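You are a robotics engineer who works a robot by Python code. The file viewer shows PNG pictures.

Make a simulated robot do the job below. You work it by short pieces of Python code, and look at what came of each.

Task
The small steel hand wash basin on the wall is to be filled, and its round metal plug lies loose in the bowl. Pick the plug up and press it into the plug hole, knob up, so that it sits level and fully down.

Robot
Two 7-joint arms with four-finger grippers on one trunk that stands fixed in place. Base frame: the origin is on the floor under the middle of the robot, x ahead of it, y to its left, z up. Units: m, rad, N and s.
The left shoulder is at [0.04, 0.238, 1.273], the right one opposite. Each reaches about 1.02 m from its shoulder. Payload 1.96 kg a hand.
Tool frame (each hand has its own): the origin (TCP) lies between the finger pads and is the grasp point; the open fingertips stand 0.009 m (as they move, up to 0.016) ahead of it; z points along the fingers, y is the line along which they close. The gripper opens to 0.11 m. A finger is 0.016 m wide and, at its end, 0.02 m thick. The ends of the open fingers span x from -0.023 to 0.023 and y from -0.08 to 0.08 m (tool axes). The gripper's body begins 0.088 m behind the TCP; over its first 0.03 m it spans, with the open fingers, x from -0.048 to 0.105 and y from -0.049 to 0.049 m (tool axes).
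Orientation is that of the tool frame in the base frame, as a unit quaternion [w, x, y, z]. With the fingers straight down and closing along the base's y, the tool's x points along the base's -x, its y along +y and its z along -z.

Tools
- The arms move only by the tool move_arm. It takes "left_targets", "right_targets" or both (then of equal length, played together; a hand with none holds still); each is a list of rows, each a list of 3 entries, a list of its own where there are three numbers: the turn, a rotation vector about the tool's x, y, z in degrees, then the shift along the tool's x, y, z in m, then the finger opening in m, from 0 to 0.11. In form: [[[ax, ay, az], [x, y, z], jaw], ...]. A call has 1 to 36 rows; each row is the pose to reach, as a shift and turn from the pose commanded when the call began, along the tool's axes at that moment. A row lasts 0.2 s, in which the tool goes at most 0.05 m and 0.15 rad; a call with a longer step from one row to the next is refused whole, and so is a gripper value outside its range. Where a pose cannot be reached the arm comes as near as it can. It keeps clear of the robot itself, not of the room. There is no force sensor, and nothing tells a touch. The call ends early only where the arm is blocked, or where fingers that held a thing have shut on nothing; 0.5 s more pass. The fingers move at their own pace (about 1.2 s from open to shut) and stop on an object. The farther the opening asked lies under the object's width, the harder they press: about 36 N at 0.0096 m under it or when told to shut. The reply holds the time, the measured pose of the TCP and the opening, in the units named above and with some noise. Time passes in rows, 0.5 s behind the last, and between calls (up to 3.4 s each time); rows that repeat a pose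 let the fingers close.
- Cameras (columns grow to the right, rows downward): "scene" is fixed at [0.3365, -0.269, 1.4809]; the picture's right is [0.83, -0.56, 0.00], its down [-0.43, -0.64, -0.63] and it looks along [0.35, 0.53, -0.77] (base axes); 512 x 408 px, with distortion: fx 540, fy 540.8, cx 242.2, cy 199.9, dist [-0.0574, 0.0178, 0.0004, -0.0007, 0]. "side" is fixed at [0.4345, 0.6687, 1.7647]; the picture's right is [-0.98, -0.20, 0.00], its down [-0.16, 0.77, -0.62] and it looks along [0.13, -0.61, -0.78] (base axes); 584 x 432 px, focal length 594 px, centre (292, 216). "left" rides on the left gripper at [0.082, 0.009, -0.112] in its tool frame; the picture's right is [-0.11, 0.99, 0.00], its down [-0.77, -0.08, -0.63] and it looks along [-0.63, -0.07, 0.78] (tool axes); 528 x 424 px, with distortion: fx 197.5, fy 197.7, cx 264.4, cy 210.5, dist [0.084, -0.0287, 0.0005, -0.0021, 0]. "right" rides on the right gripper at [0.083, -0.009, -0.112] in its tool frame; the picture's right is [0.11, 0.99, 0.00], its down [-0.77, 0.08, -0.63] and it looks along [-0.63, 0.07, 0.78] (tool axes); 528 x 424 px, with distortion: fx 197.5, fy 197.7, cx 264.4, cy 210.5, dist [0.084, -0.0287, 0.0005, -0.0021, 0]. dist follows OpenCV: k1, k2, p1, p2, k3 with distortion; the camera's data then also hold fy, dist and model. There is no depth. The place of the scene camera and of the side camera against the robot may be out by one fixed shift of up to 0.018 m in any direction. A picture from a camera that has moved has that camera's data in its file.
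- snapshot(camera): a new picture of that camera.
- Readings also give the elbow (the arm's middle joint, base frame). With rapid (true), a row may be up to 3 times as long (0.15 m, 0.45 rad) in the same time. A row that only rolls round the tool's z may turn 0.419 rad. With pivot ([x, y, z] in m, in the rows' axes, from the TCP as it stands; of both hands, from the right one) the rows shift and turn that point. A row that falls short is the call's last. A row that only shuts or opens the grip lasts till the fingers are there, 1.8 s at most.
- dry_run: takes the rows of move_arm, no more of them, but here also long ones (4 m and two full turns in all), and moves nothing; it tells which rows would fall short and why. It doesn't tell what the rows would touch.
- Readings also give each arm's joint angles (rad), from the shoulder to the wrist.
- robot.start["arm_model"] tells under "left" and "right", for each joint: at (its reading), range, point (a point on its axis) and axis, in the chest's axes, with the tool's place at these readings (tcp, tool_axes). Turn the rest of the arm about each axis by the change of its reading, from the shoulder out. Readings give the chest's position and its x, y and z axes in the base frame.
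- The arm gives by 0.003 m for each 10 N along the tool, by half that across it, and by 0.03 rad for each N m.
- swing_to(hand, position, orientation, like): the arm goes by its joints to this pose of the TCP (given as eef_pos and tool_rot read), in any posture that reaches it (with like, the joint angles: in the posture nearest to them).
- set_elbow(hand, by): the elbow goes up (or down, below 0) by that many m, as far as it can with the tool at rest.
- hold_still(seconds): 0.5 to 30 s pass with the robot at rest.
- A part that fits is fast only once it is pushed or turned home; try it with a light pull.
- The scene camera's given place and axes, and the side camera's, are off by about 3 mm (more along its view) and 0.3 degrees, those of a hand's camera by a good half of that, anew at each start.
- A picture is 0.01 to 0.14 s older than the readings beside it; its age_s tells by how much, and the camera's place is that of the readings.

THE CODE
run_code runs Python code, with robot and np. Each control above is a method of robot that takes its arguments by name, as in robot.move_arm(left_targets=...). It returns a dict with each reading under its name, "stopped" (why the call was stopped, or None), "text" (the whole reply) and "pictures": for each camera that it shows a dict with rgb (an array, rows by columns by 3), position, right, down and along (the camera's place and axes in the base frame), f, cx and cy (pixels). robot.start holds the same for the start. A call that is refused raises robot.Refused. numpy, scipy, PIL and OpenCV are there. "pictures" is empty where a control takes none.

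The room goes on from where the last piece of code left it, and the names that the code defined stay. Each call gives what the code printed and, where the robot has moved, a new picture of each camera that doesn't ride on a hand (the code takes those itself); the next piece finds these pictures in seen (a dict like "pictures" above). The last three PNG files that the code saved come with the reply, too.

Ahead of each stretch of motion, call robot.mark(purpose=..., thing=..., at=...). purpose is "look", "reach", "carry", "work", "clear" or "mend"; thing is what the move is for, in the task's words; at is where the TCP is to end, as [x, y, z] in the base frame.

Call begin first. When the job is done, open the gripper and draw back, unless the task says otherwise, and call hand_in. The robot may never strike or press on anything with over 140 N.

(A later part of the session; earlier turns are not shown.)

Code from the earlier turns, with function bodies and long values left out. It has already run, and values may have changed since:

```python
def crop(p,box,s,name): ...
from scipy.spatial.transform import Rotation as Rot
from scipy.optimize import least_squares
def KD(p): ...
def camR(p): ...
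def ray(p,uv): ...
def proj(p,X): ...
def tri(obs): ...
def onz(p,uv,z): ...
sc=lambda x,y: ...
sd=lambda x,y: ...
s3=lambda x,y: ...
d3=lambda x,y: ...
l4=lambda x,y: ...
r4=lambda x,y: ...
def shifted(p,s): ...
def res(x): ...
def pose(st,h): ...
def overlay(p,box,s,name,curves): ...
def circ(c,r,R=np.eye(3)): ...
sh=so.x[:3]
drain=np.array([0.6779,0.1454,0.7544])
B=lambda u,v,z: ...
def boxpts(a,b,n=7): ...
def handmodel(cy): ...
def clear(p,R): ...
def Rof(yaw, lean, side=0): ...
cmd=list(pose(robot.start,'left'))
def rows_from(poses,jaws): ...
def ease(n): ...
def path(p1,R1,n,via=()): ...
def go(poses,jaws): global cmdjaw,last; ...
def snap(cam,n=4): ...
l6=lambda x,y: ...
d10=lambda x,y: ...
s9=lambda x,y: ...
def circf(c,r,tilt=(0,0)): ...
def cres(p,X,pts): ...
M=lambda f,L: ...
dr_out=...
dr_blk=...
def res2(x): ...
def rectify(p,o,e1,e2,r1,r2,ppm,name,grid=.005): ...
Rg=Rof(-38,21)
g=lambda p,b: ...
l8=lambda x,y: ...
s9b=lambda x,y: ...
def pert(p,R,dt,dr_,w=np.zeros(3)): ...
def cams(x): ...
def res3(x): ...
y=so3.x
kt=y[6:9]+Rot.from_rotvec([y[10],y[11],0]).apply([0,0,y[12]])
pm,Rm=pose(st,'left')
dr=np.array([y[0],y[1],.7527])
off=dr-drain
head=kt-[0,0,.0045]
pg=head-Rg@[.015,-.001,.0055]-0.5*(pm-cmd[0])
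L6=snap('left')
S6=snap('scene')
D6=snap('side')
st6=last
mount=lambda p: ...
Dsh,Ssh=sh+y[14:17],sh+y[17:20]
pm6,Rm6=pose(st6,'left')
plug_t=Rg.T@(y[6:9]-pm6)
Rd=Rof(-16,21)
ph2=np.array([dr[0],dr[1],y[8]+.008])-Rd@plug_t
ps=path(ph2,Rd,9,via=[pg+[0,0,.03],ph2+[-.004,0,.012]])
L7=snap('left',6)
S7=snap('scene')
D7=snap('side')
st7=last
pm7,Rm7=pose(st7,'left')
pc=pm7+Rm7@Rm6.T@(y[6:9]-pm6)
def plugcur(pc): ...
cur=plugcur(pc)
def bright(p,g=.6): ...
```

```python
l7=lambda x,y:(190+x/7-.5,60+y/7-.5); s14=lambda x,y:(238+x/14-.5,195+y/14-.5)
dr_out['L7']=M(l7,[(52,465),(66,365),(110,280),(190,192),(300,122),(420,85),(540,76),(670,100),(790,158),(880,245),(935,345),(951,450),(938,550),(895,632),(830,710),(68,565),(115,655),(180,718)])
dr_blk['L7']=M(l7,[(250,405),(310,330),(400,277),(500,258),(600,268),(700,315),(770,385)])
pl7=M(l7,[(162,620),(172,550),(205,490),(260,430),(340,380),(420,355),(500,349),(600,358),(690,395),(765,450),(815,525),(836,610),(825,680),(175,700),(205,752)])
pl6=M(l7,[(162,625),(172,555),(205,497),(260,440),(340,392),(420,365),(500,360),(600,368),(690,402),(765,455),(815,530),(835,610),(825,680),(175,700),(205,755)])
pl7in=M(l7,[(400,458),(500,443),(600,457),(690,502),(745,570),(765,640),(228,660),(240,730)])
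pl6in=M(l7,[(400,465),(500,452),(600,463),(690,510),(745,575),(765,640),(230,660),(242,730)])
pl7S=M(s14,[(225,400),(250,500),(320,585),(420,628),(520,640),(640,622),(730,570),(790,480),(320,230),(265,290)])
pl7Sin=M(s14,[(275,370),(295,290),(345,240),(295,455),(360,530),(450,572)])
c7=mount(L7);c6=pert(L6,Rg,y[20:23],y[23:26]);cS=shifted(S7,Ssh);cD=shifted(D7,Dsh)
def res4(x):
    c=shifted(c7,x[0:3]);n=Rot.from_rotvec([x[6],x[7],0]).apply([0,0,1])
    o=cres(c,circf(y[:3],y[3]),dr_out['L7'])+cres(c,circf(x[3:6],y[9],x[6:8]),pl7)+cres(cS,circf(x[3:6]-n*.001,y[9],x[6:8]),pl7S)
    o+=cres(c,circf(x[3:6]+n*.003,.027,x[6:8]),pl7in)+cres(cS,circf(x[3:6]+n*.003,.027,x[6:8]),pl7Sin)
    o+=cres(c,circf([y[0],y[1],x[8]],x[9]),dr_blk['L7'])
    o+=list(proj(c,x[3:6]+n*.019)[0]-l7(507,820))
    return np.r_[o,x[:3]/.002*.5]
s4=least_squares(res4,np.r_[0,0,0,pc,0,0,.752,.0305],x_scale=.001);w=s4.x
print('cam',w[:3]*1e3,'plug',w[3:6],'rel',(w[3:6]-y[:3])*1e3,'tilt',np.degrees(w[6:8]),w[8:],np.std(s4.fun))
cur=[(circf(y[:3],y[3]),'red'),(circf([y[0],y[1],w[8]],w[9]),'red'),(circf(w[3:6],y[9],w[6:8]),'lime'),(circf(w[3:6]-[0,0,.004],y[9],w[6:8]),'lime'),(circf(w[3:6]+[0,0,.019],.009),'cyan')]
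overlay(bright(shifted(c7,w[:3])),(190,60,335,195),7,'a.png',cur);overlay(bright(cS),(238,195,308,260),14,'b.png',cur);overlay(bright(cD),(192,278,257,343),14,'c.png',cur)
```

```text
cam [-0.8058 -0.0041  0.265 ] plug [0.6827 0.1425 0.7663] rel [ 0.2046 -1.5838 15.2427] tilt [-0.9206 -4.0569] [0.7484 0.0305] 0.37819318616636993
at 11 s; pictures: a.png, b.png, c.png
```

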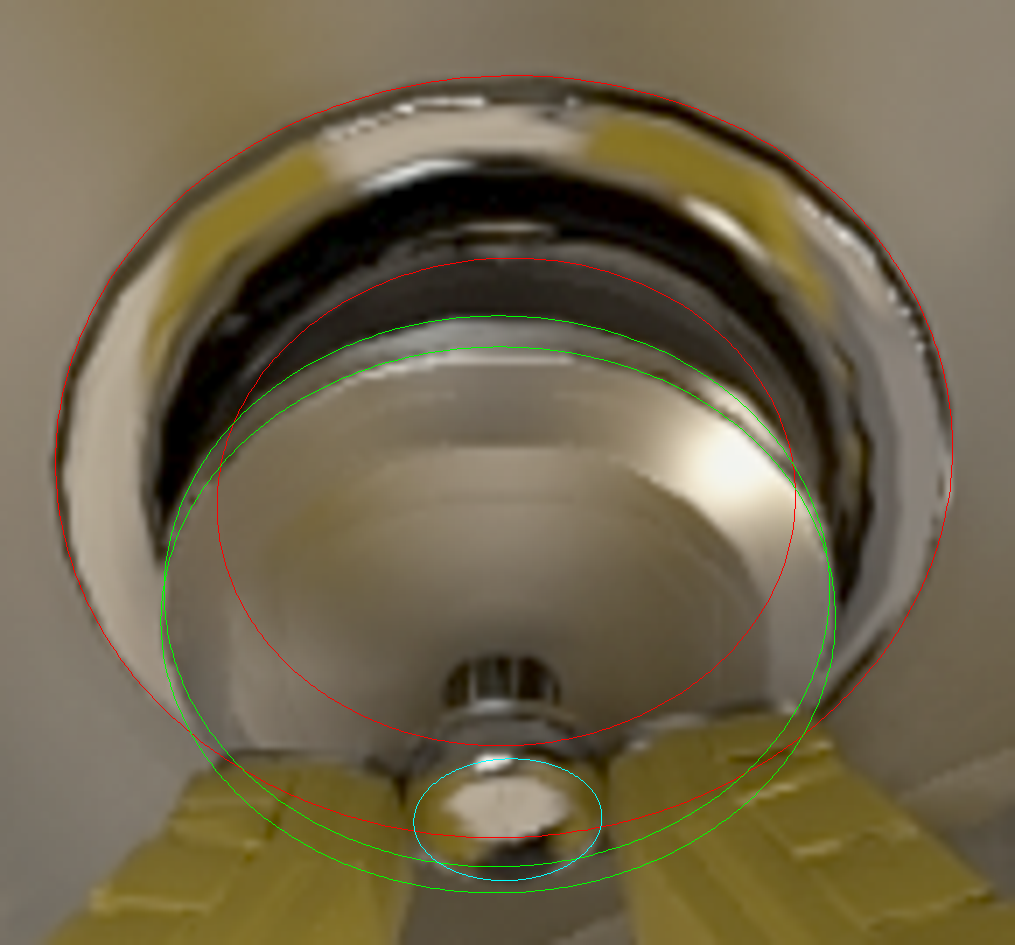

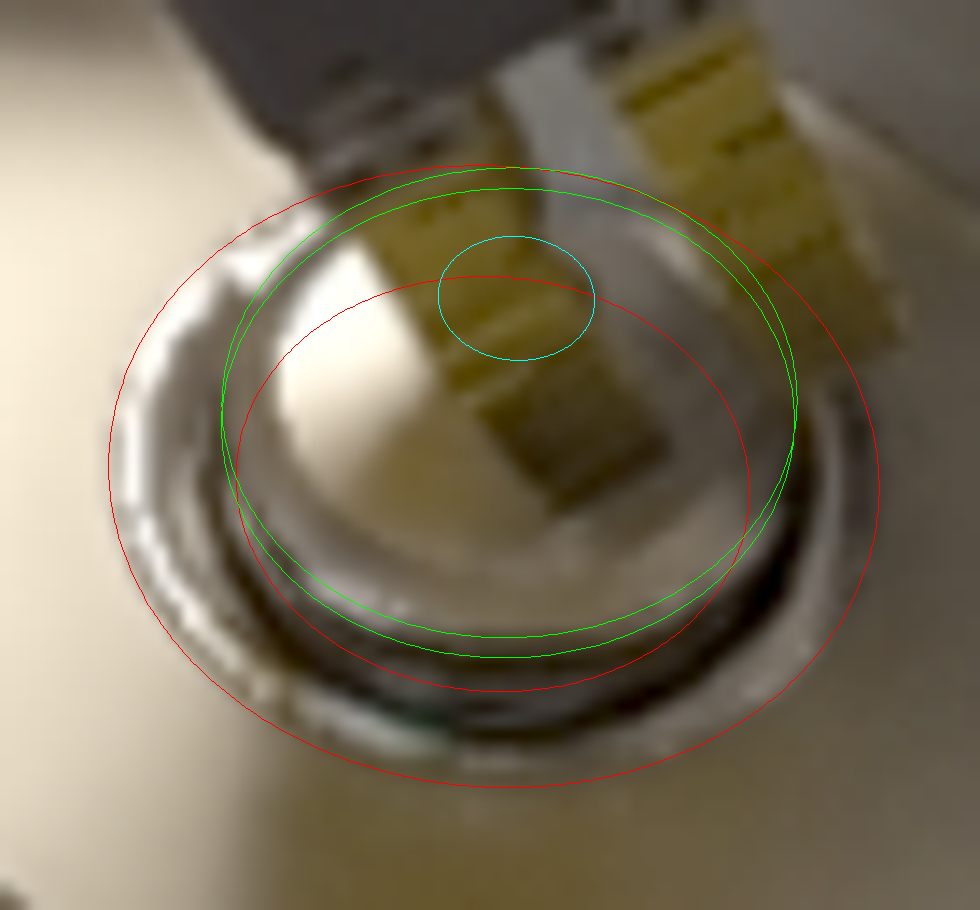

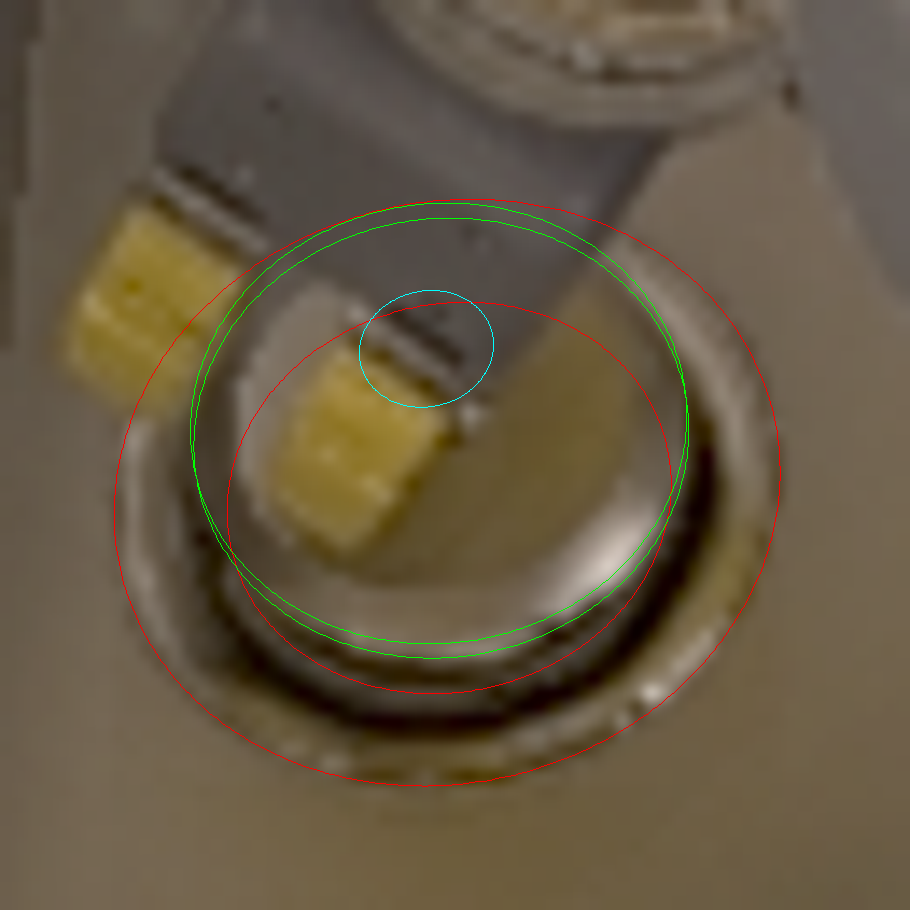

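```python
def fit_hand(c,po,pi,kn,p0):
    def f(x):
        n=Rot.from_rotvec([x[3],x[4],0]).apply([0,0,1])
        return cres(c,circf(x[:3],y[9],x[3:5]),po)+cres(c,circf(x[:3]+n*.003,.027,x[3:5]),pi)+list(proj(c,x[:3]+n*.019)[0]-kn)
    s=least_squares(f,np.r_[p0,0,0],x_scale=.001);return s.x[:3],np.degrees(s.x[3:])
a6=fit_hand(c6,pl6,pl6in,l7(508,826),y[6:9]);a7=fit_hand(c7,pl7,pl7in,l7(507,820),pc);print(a6,a7)
# level it by the 1 degree that it turned on lifting
Rd2=Rof(-16,20)
pcen=cmd[0]+cmd[1]@plug_t+[-.0006,.0013,-.016]
p8=pcen-Rd2@plug_t
ps=path(p8,Rd2,6,via=[p8+[0,0,.012]])
print([np.round(clear(p-off,R),3) for p,R in ps])
robot.mark(purpose='carry',thing='plug',at=p8.tolist())
go(ps,0.0)
snap('left',2);L8=snap('left',6);S8=snap('scene');D8=snap('side');st8=last
pm8,Rm8=pose(st8,'left');pc8=pm8+Rm8@Rm7.T@(w[3:6]-pm7);print(pc8,pc8-y[:3])
cur=plugcur(pc8)
overlay(bright(mount(L8)),(190,70,335,205),7,'a.png',cur);overlay(bright(shifted(S8,Ssh)),(238,195,308,260),14,'b.png',cur);overlay(bright(shifted(D8,Dsh)),(192,278,257,343),14,'c.png',cur)
```

```text
(array([0.6513, 0.1623, 0.7561]), array([-2.1414, -1.8978])) (array([0.6837, 0.1424, 0.766 ]), array([-1.3403, -4.4824]))
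[array([0.009, 0.022]), array([0.009, 0.022]), array([0.01 , 0.023]), array([0.011, 0.023]), array([0.012, 0.023]), array([0.013, 0.023])]
stopped None meas [0.6936 0.1429 0.7839] err mm [0.1688 0.0184 4.6006] rot err deg [ 0.1083 -0.0245  0.138 ] jaw 0.0192 elbow [0.3482, 0.3719, 0.9827]
[0.6806 0.1441 0.7542] [-0.0019  0.      0.0032]
at 12 s; pictures: scene, side, a.png, b.png, c.png
```

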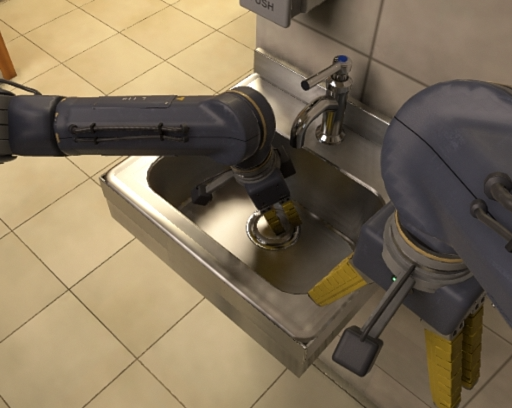

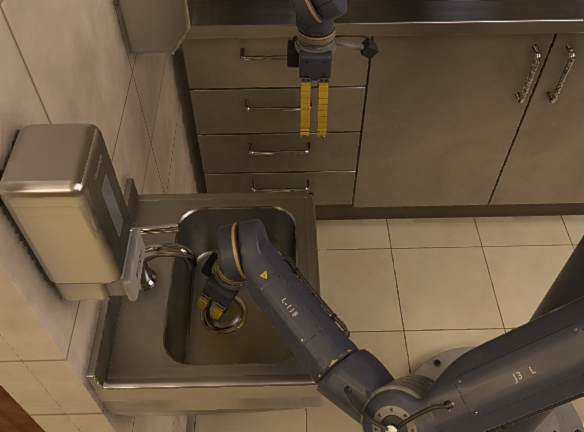

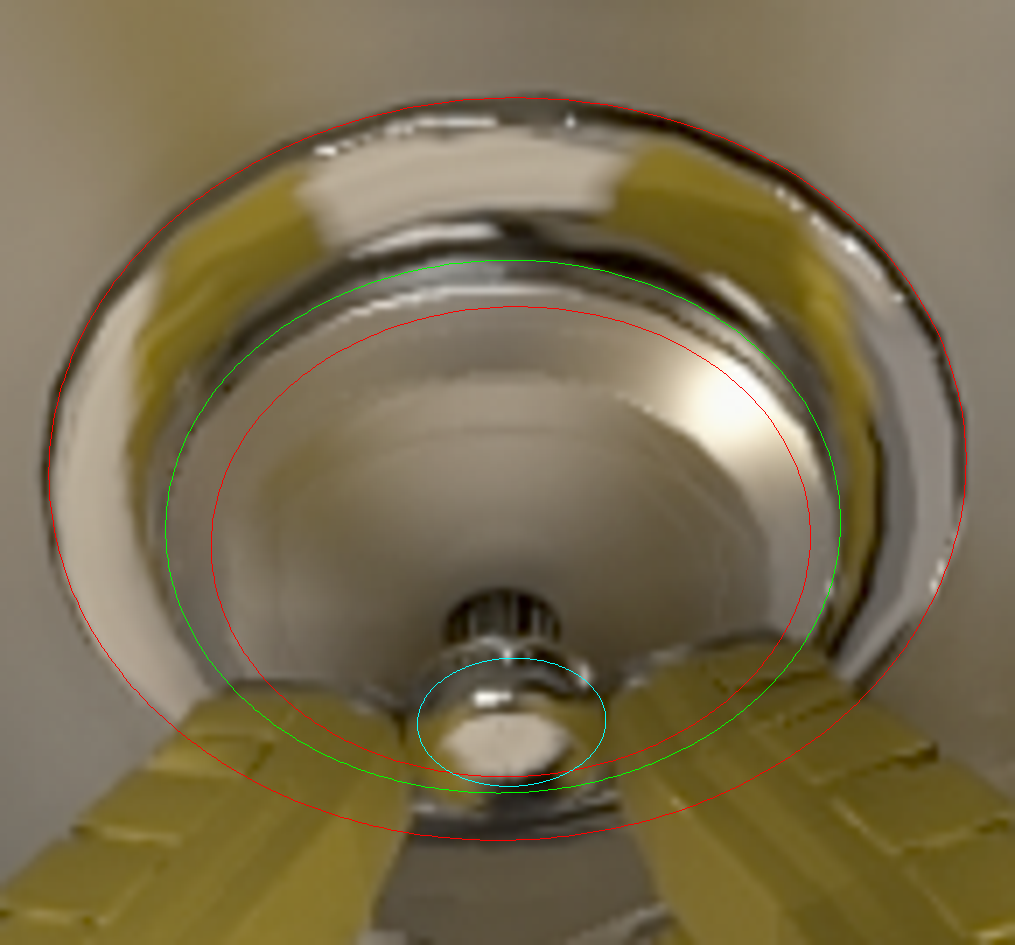

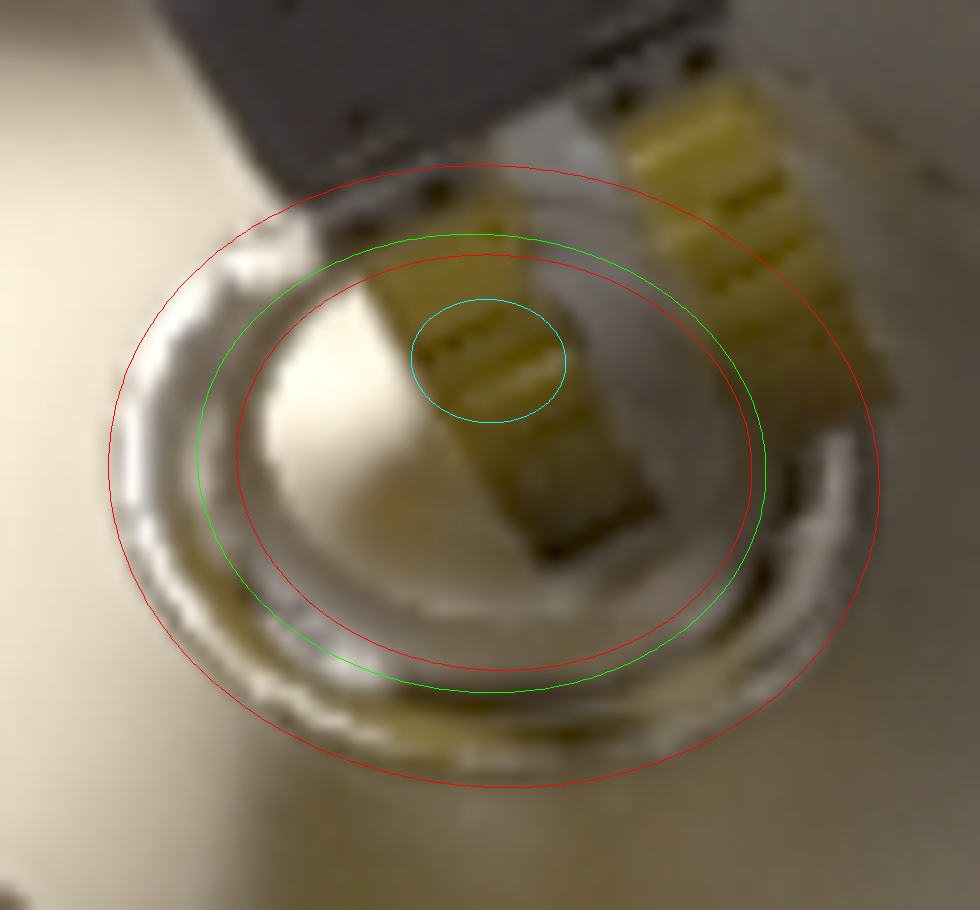

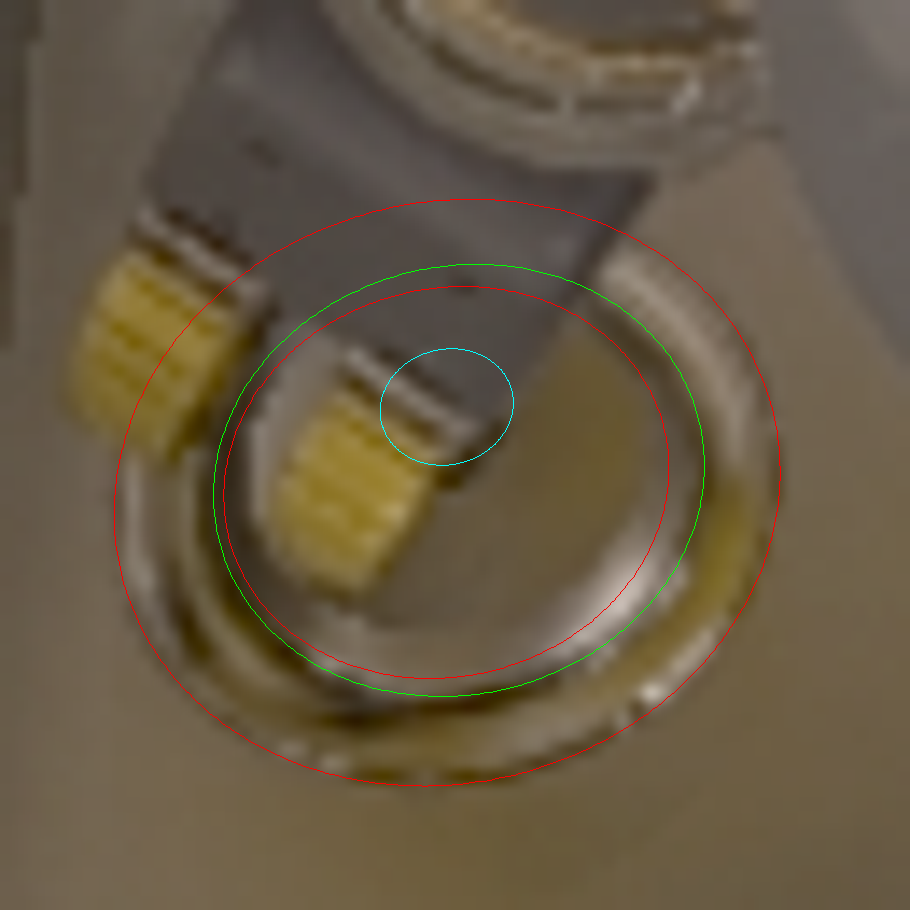

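```python
l7b=lambda x,y:(190+x/7-.5,70+y/7-.5)
d8=M(l7b,[(41,480),(56,375),(105,295),(185,208),(300,138),(420,102),(540,93),(680,117),(800,175),(895,262),(950,360),(967,460),(950,560),(905,640),(60,580),(110,660)])
p8o=M(l7b,[(160,540),(172,480),(205,420),(260,362),(340,310),(420,287),(500,281),(600,289),(690,322),(765,378),(818,455),(836,540),(826,610),(175,630),(205,682)])
p8i=M(l7b,[(400,388),(500,373),(600,387),(690,432),(748,500),(768,570),(228,590),(240,660)])
def fitall(c,dpts,po,pi,kn,pS=None,pSi=None,Sx=None):
    def f(x):
        cc=shifted(c,x[0:3]);n=Rot.from_rotvec([x[6],x[7],0]).apply([0,0,1])
        o=cres(cc,circf(y[:3],y[3]),dpts)+cres(cc,circf(x[3:6],y[9],x[6:8]),po)+cres(cc,circf(x[3:6]+n*.003,.027,x[6:8]),pi)+list(proj(cc,x[3:6]+n*.019)[0]-kn)
        if pSi is not None:o+=cres(Sx,circf(x[3:6]+n*.003,.027,x[6:8]),pSi)
        return np.r_[o,x[:3]/.002*.5]
    s=least_squares(f,np.r_[0,0,0,y[:3]+[0,0,.005],0,0],x_scale=.001);v=s.x
    print('cam',v[:3]*1e3,'rel',(v[3:6]-y[:3])*1e3,'tilt',np.degrees(v[6:8]),np.std(s.fun));return v
v8=fitall(mount(L8),d8,p8o,p8i,l7b(507,750))
v8=fitall(mount(L8),d8,p8o,p8i,l7b(507,750),pSi=M(s14,[(262,420),(285,340),(340,290),(280,505),(345,575),(440,615),(560,618),(670,575)]),Sx=shifted(S8,Ssh))
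```

```text
cam [ 0.5644  0.0088 -0.5327] rel [-0.7681 -0.8037  4.9142] tilt [-1.1659 -2.362 ] 0.34336911046155355
cam [ 0.5366  0.0244 -0.4653] rel [-0.9892 -0.7099  4.9997] tilt [-0.7951 -1.7853] 0.3673618987123842
at 12 s; pictures: none, as the robot has not moved
```

```python
p9=cmd[0]+[.0008,.0005,-.009]
robot.mark(purpose='work',thing='plug',at=p9.tolist())
go(path(p9,cmd[1],5),0.0)
def look(tag=None):
    snap('left',2);L=snap('left',6);S_=snap('scene');Dd=snap('side')
    cur=plugcur(y[:3]+[0,0,.005])
    overlay(bright(mount(L)),(190,70,335,205),7,'a.png',cur[:1]+cur[2:3]);overlay(bright(shifted(S_,Ssh)),(238,195,308,260),14,'b.png',cur[:1]+cur[2:3]);overlay(bright(shifted(Dd,Dsh)),(192,278,257,343),14,'c.png',cur[:1]+cur[2:3])
    return L,S_,Dd
L9,S9,D9=look();st9=last
```

```text
stopped None meas [0.6979 0.1419 0.779 ] err mm [ 3.6688 -1.4816  8.7006] rot err deg [-0.0703 -0.3412  0.2383] jaw 0.0209 elbow [0.3447, 0.3697, 0.9796]
at 13 s; pictures: scene, side, a.png, b.png, c.png
```

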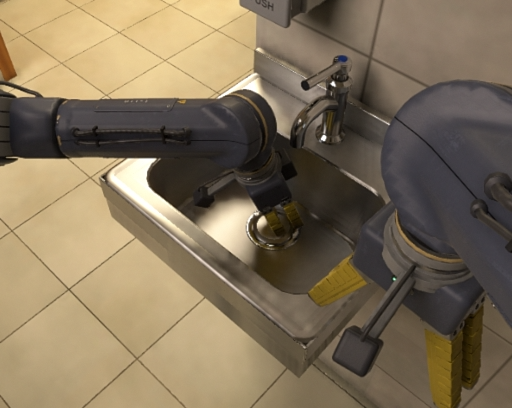

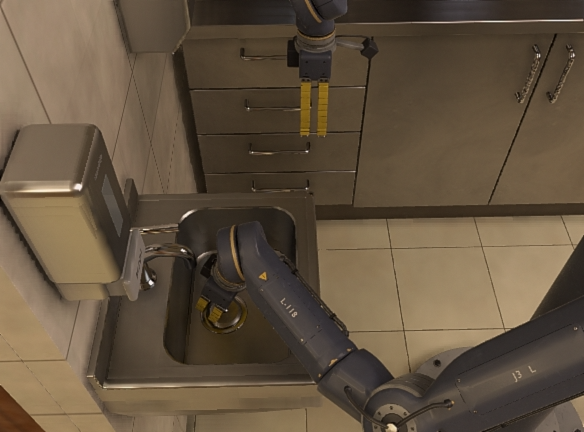

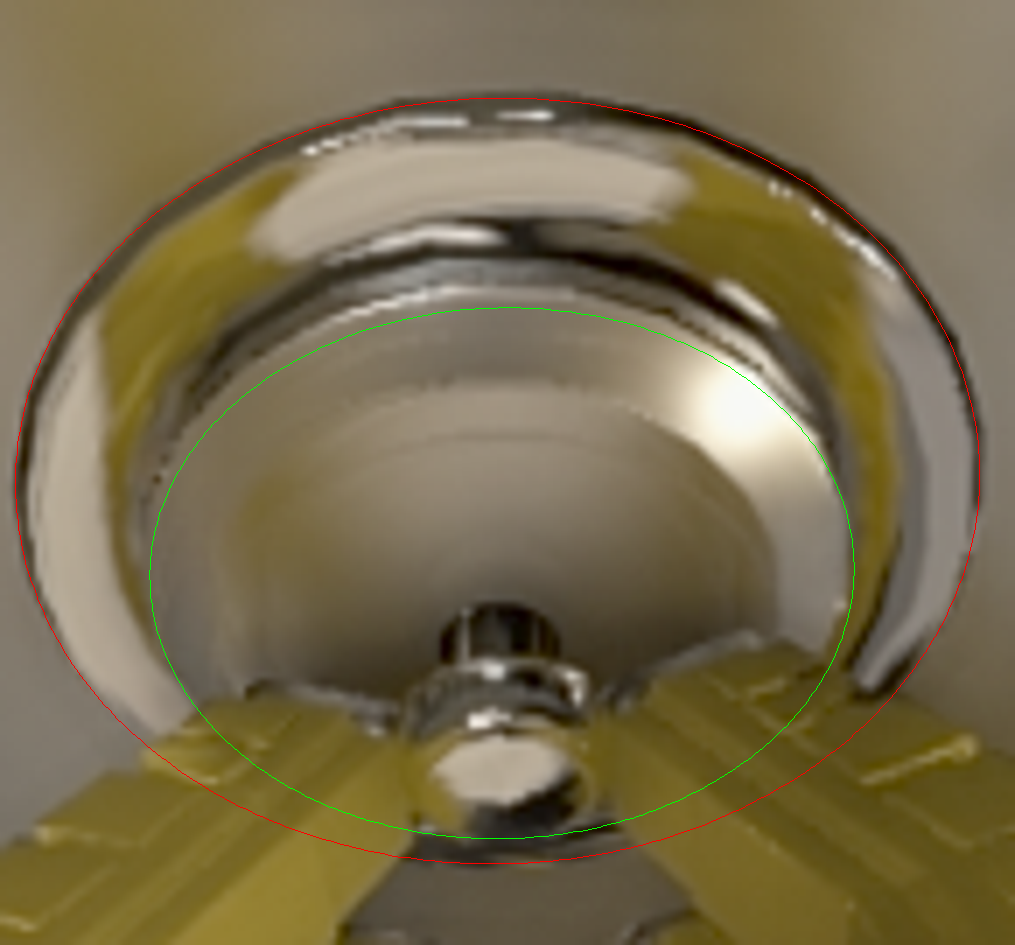

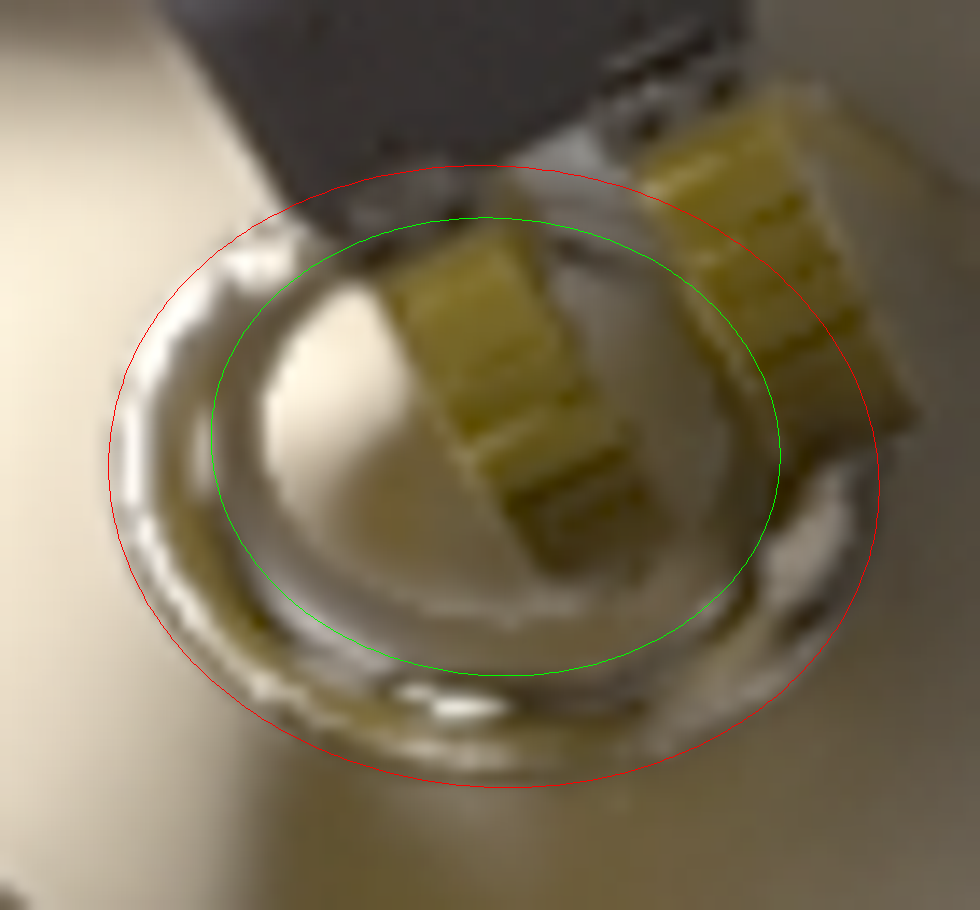

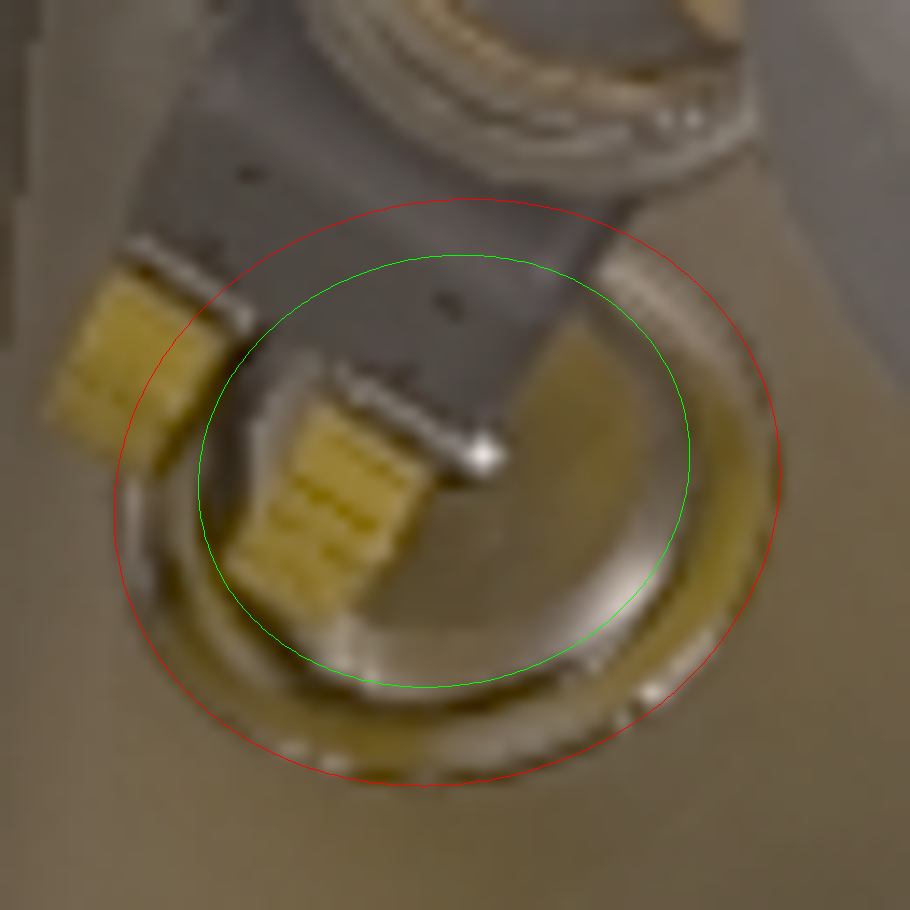

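```python
d9=M(l7b,[(14,490),(30,385),(80,300),(165,210),(290,137),(410,99),(540,91),(680,117),(805,175),(905,262),(967,365),(984,470),(967,570),(920,660),(35,595),(90,680)])
p9o=M(l7b,[(145,560),(160,490),(195,428),(255,368),(340,315),(420,290),(500,284),(600,293),(695,328),(772,385),(830,465),(849,555),(838,630),(165,655),(195,705)])
p9i=M(l7b,[(400,394),(500,380),(600,394),(695,442),(756,512),(778,585),(213,600),(228,675)])
v9=fitall(mount(L9),d9,p9o,p9i,l7b(503,778))
p10=np.array([cmd[0][0]-.0005,cmd[0][1]-.0003,0.7870])
robot.mark(purpose='work',thing='plug',at=p10.tolist())
go(path(p10,cmd[1],6),0.0)
L10,S10,D10=look();st10=last
```

```text
cam [ 0.2174 -0.3973 -0.0942] rel [-0.1853 -0.625   4.4416] tilt [-1.439  -4.0243] 0.43320765536314565
stopped stopped in row 6 (left hand): the held thing left the tool; the commanded pose is now the measured one meas [0.6948 0.1429 0.7864] err mm [ 1.0688 -0.1816 -0.6   ] rot err deg [ 0.0005 -0.1233  0.0092] jaw 0.0001 elbow [0.3501, 0.3713, 0.9809]
at 15 s; pictures: scene, side, a.png, b.png, c.png
```

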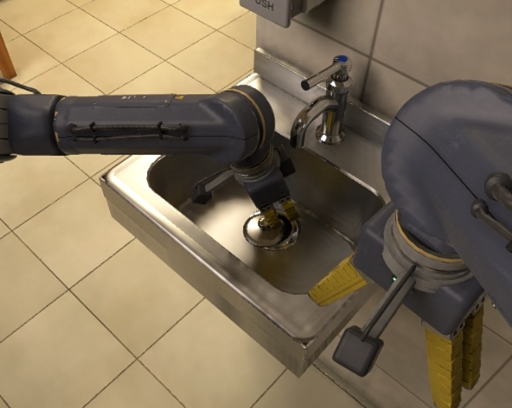

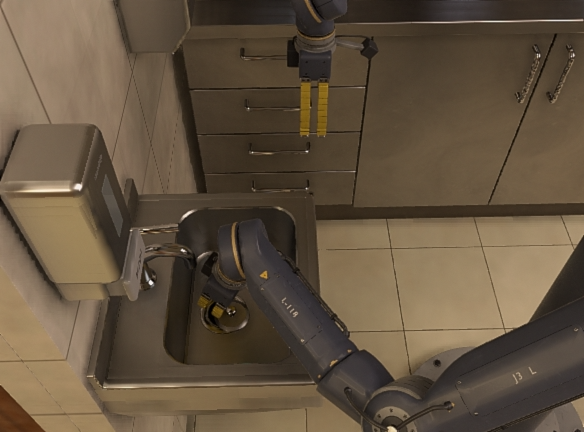

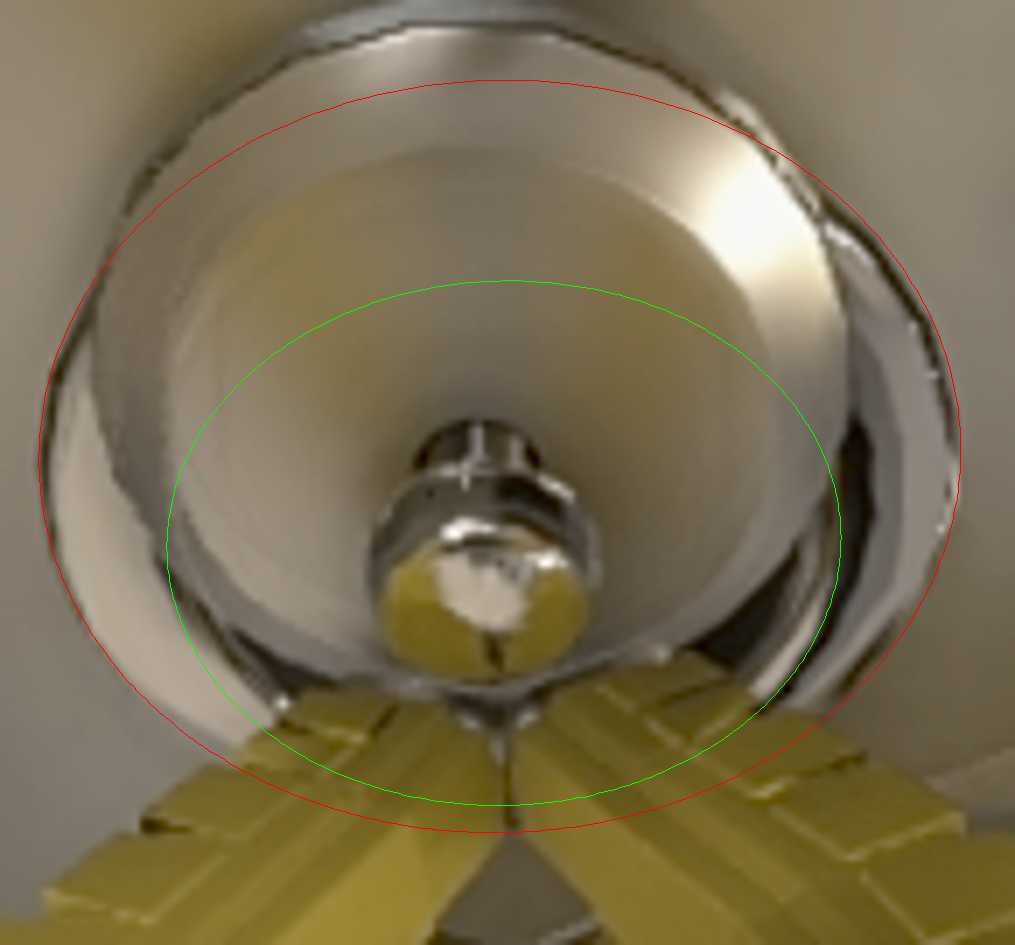

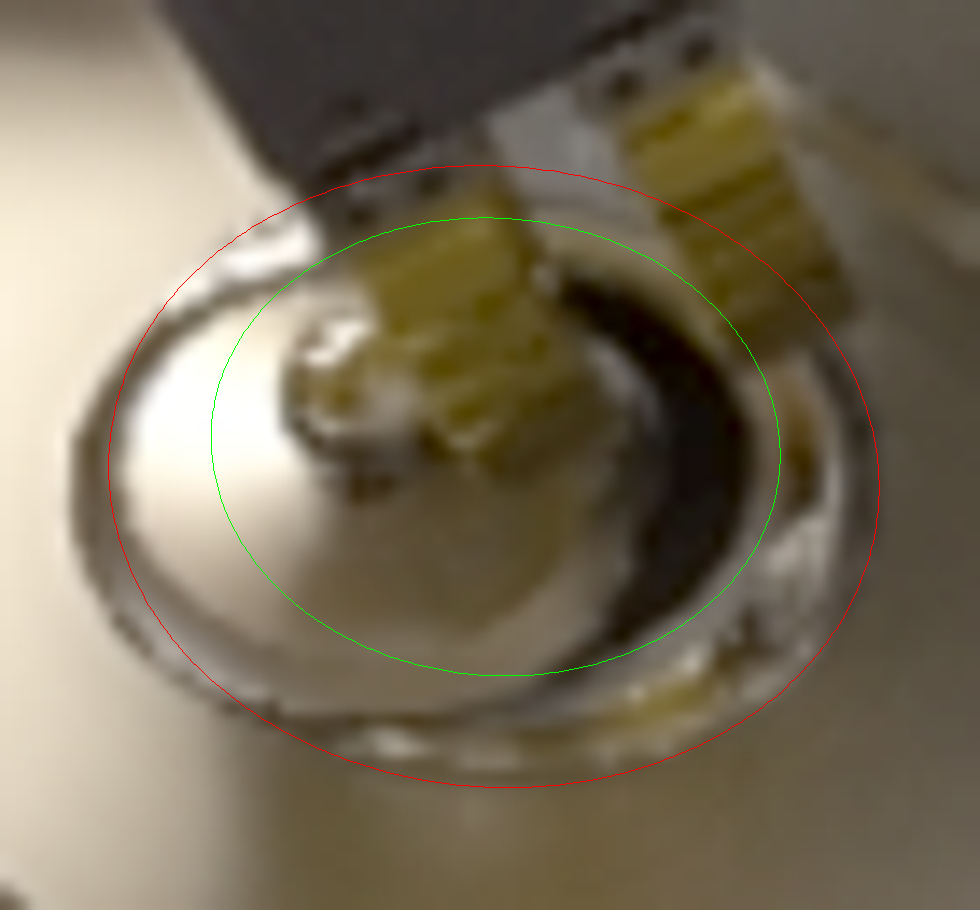

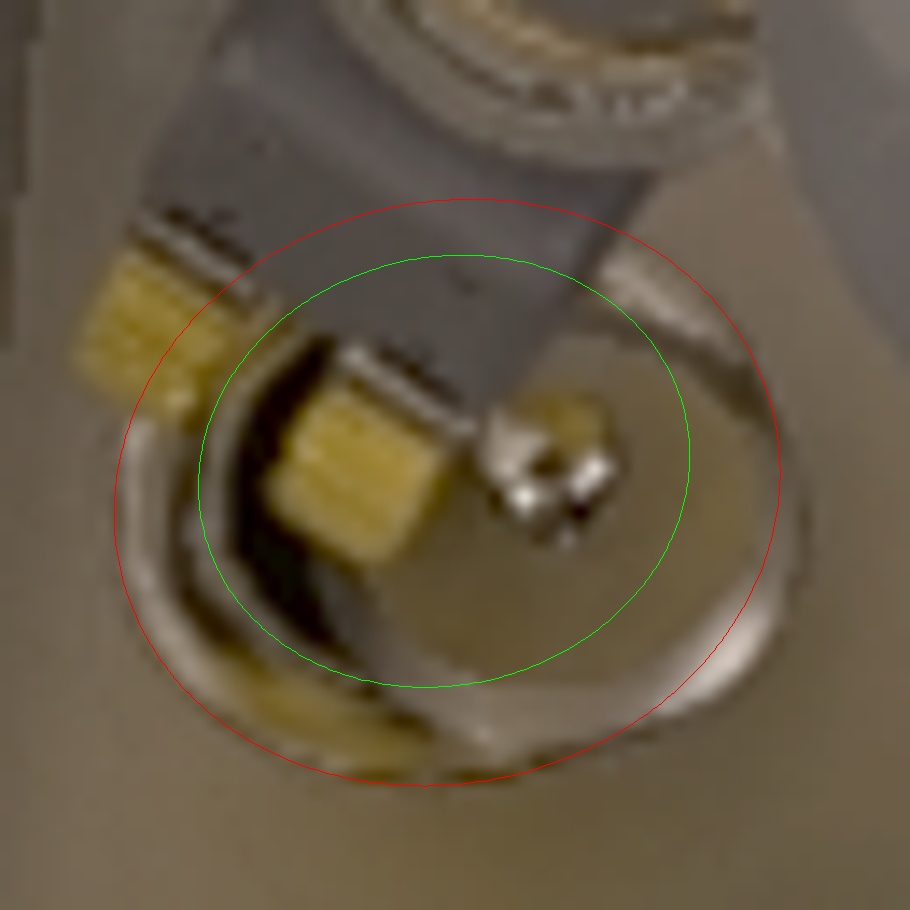

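```python
cmd[0],cmd[1]=pose(st10,'left')
print(st10['text'])
L11=snap('left',6);S11=snap('scene',6);D11=snap('side',6)
crop(bright(L11),(190,60,335,195),7,'a.png');crop(bright(S11),(238,195,308,260),14,'b.png');crop(bright(D11),(192,278,257,343),14,'c.png')
```

```text
clock: 14.9
left_eef_pos: [0.6948, 0.1429, 0.7864]
left_tool_rot: [0.173, 0.137, 0.975, -0.024]
left_grip_width: 0.0001
left_joint angles: [0.759, 0.368, -0.887, 1.414, 1.126, -1.651, 0.948]
left_elbow: [0.3501, 0.3713, 0.9809]
right_eef_pos: [0.5716, -0.1645, 1.0207]
right_tool_rot: [0.0, -0.085, 0.996, 0.001]
right_grip_width: 0.11
right_joint angles: [1.695, 0.616, -1.815, 1.834, 2.121, -1.649, 1.527]
right_elbow: [0.4175, -0.4673, 1.3128]
left joints allow a turn about the tool's z of: [4.189, -2.618]
chest position: [0.001, -0.0002, 1.2726]
chest axes: [[1.0, 0.0001, 0.0], [-0.0001, 1.0, 0.0], [0.0, 0.0, 1.0]]
stopped in row 6 (left hand): the held thing left the tool; the commanded pose is now the measured one
at 15 s; pictures: a.png, b.png, c.png
```

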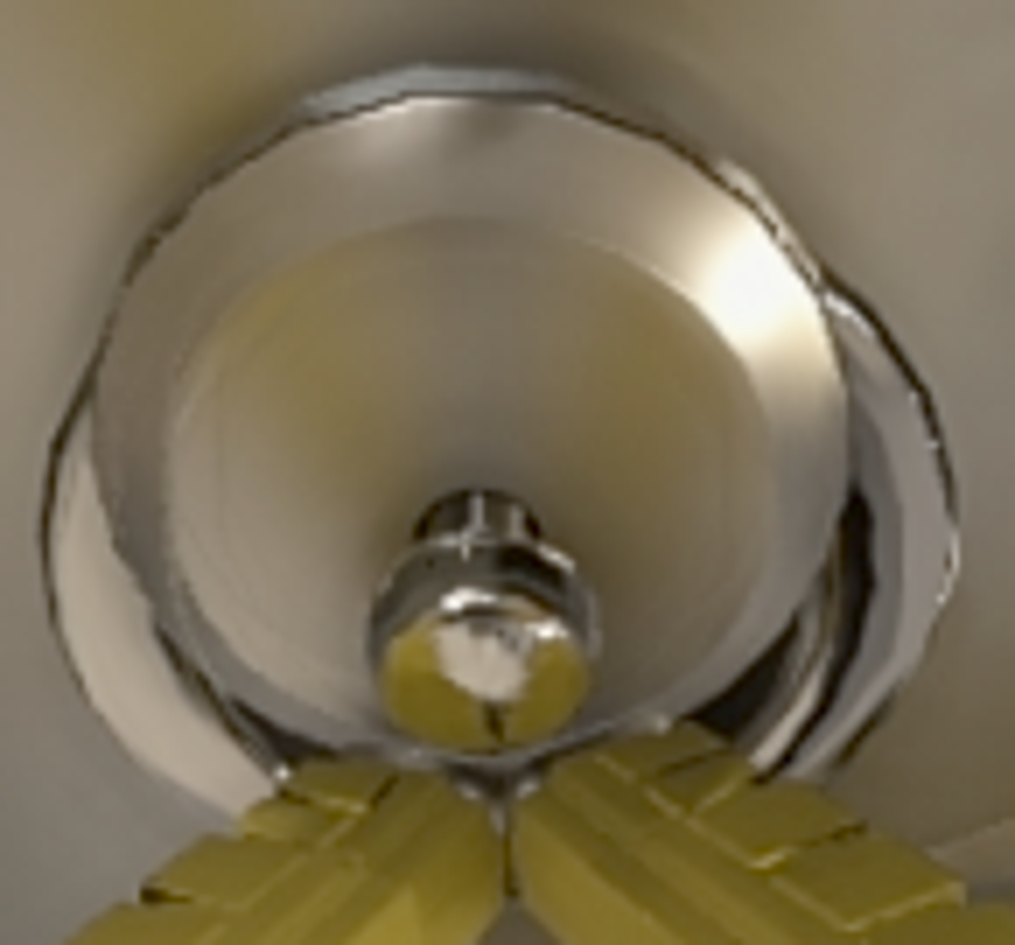

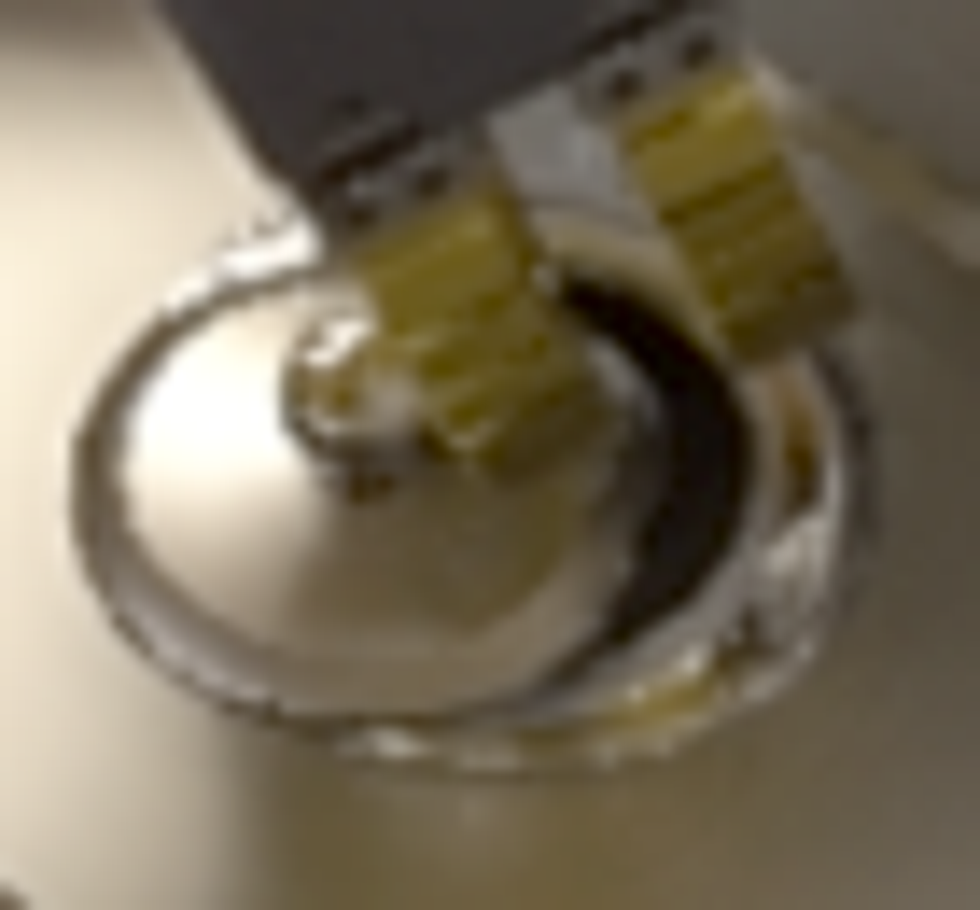

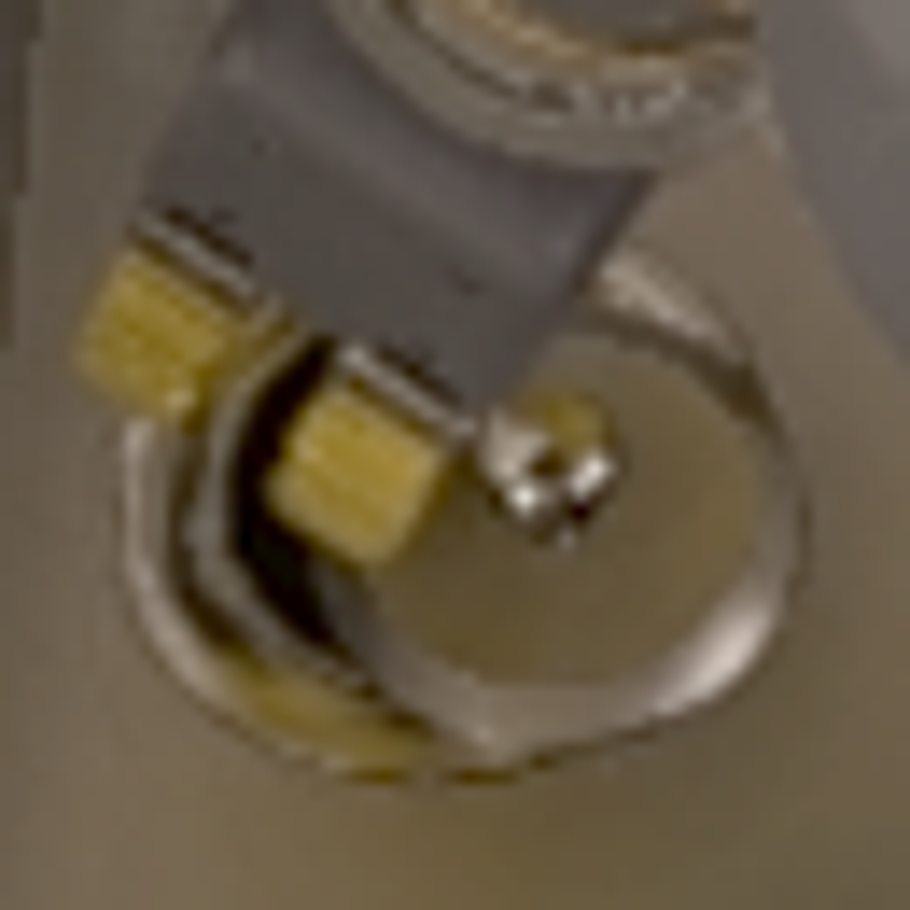

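```python
d11=M(l7,[(38,535),(52,440),(85,375),(58,640),(105,725),(835,280),(890,335),(940,420),(958,520),(945,615),(900,700),(845,765)])
p11o=M(l7,[(90,420),(108,320),(160,240),(230,170),(310,120),(410,95),(540,98),(650,133),(740,195),(810,280),(846,375),(848,470),(825,570),(780,645),(700,705),(110,530),(160,620),(230,695),(310,742)])
p11i=M(l7,[(168,490),(180,400),(240,308),(340,242),(460,215),(570,232),(670,285),(740,360),(772,470),(755,570),(690,660),(190,600),(260,680),(340,722)])
v11=fitall(mount(L11),d11,p11o,p11i,l7(485,660),pSi=M(s14,[(123,455),(150,365),(215,310),(290,280),(145,545),(220,620),(320,655),(430,650),(530,600),(590,520)]),Sx=shifted(S11,Ssh))
print(tri([(shifted(mount(L11),v11[:3]),l7(485,660)),(shifted(S11,Ssh),s14(362,385)),(shifted(D11,Dsh),(192+547/14-.5,278+453/14-.5))]),v11[3:6])
for n,st_,v in(('grip',st6,np.r_[0,0,0,a6[0]]),('hover',st7,w),('seat',st8,v8),('press',st9,v9),('now',st10,v11)):
    p,R=pose(st_,'left');hd=v[3:6]-v[:3]+[0,0,.0165];print(n,'head in tool',R.T@(hd-p)*1e3, 'tcp',p)
p,R=pose(st10,'left')
rectify(mount(L11),p+R[:,0]*.022,R[:,1],R[:,2],(-.06,.06),(-.07,.03),8000,'a.png')
p,R=pose(st7,'left')
rectify(c7,p+R[:,0]*.022,R[:,1],R[:,2],(-.06,.06),(-.07,.03),8000,'b.png')
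p,R=pose(st9,'left')
rectify(mount(L9),p+R[:,0]*.022,R[:,1],R[:,2],(-.06,.06),(-.07,.03),8000,'c.png')
```

```text
cam [-0.5584  0.5344  0.6193] rel [-17.7403   4.5654   4.4483] tilt [-0.4866 -0.7887] 0.5075948755994756
(array([0.6654, 0.1488, 0.7739]), [0.0004, 0.0005, 0.0003]) [0.6648 0.1486 0.7555]
grip head in tool [14.6189 -1.6032 10.4049] tcp [0.6602 0.1574 0.7875]
hover head in tool [15.695  -2.1666  8.6354] tcp [0.6952 0.1413 0.7962]
seat head in tool [15.2458 -3.0611  6.0601] tcp [0.6936 0.1429 0.7839]
press head in tool [17.1592 -2.4346  1.0401] tcp [0.6979 0.1419 0.779 ]
now head in tool [33.1244 -3.1392  3.8916] tcp [0.6948 0.1429 0.7864]
at 15 s; pictures: a.png, b.png, c.png
```

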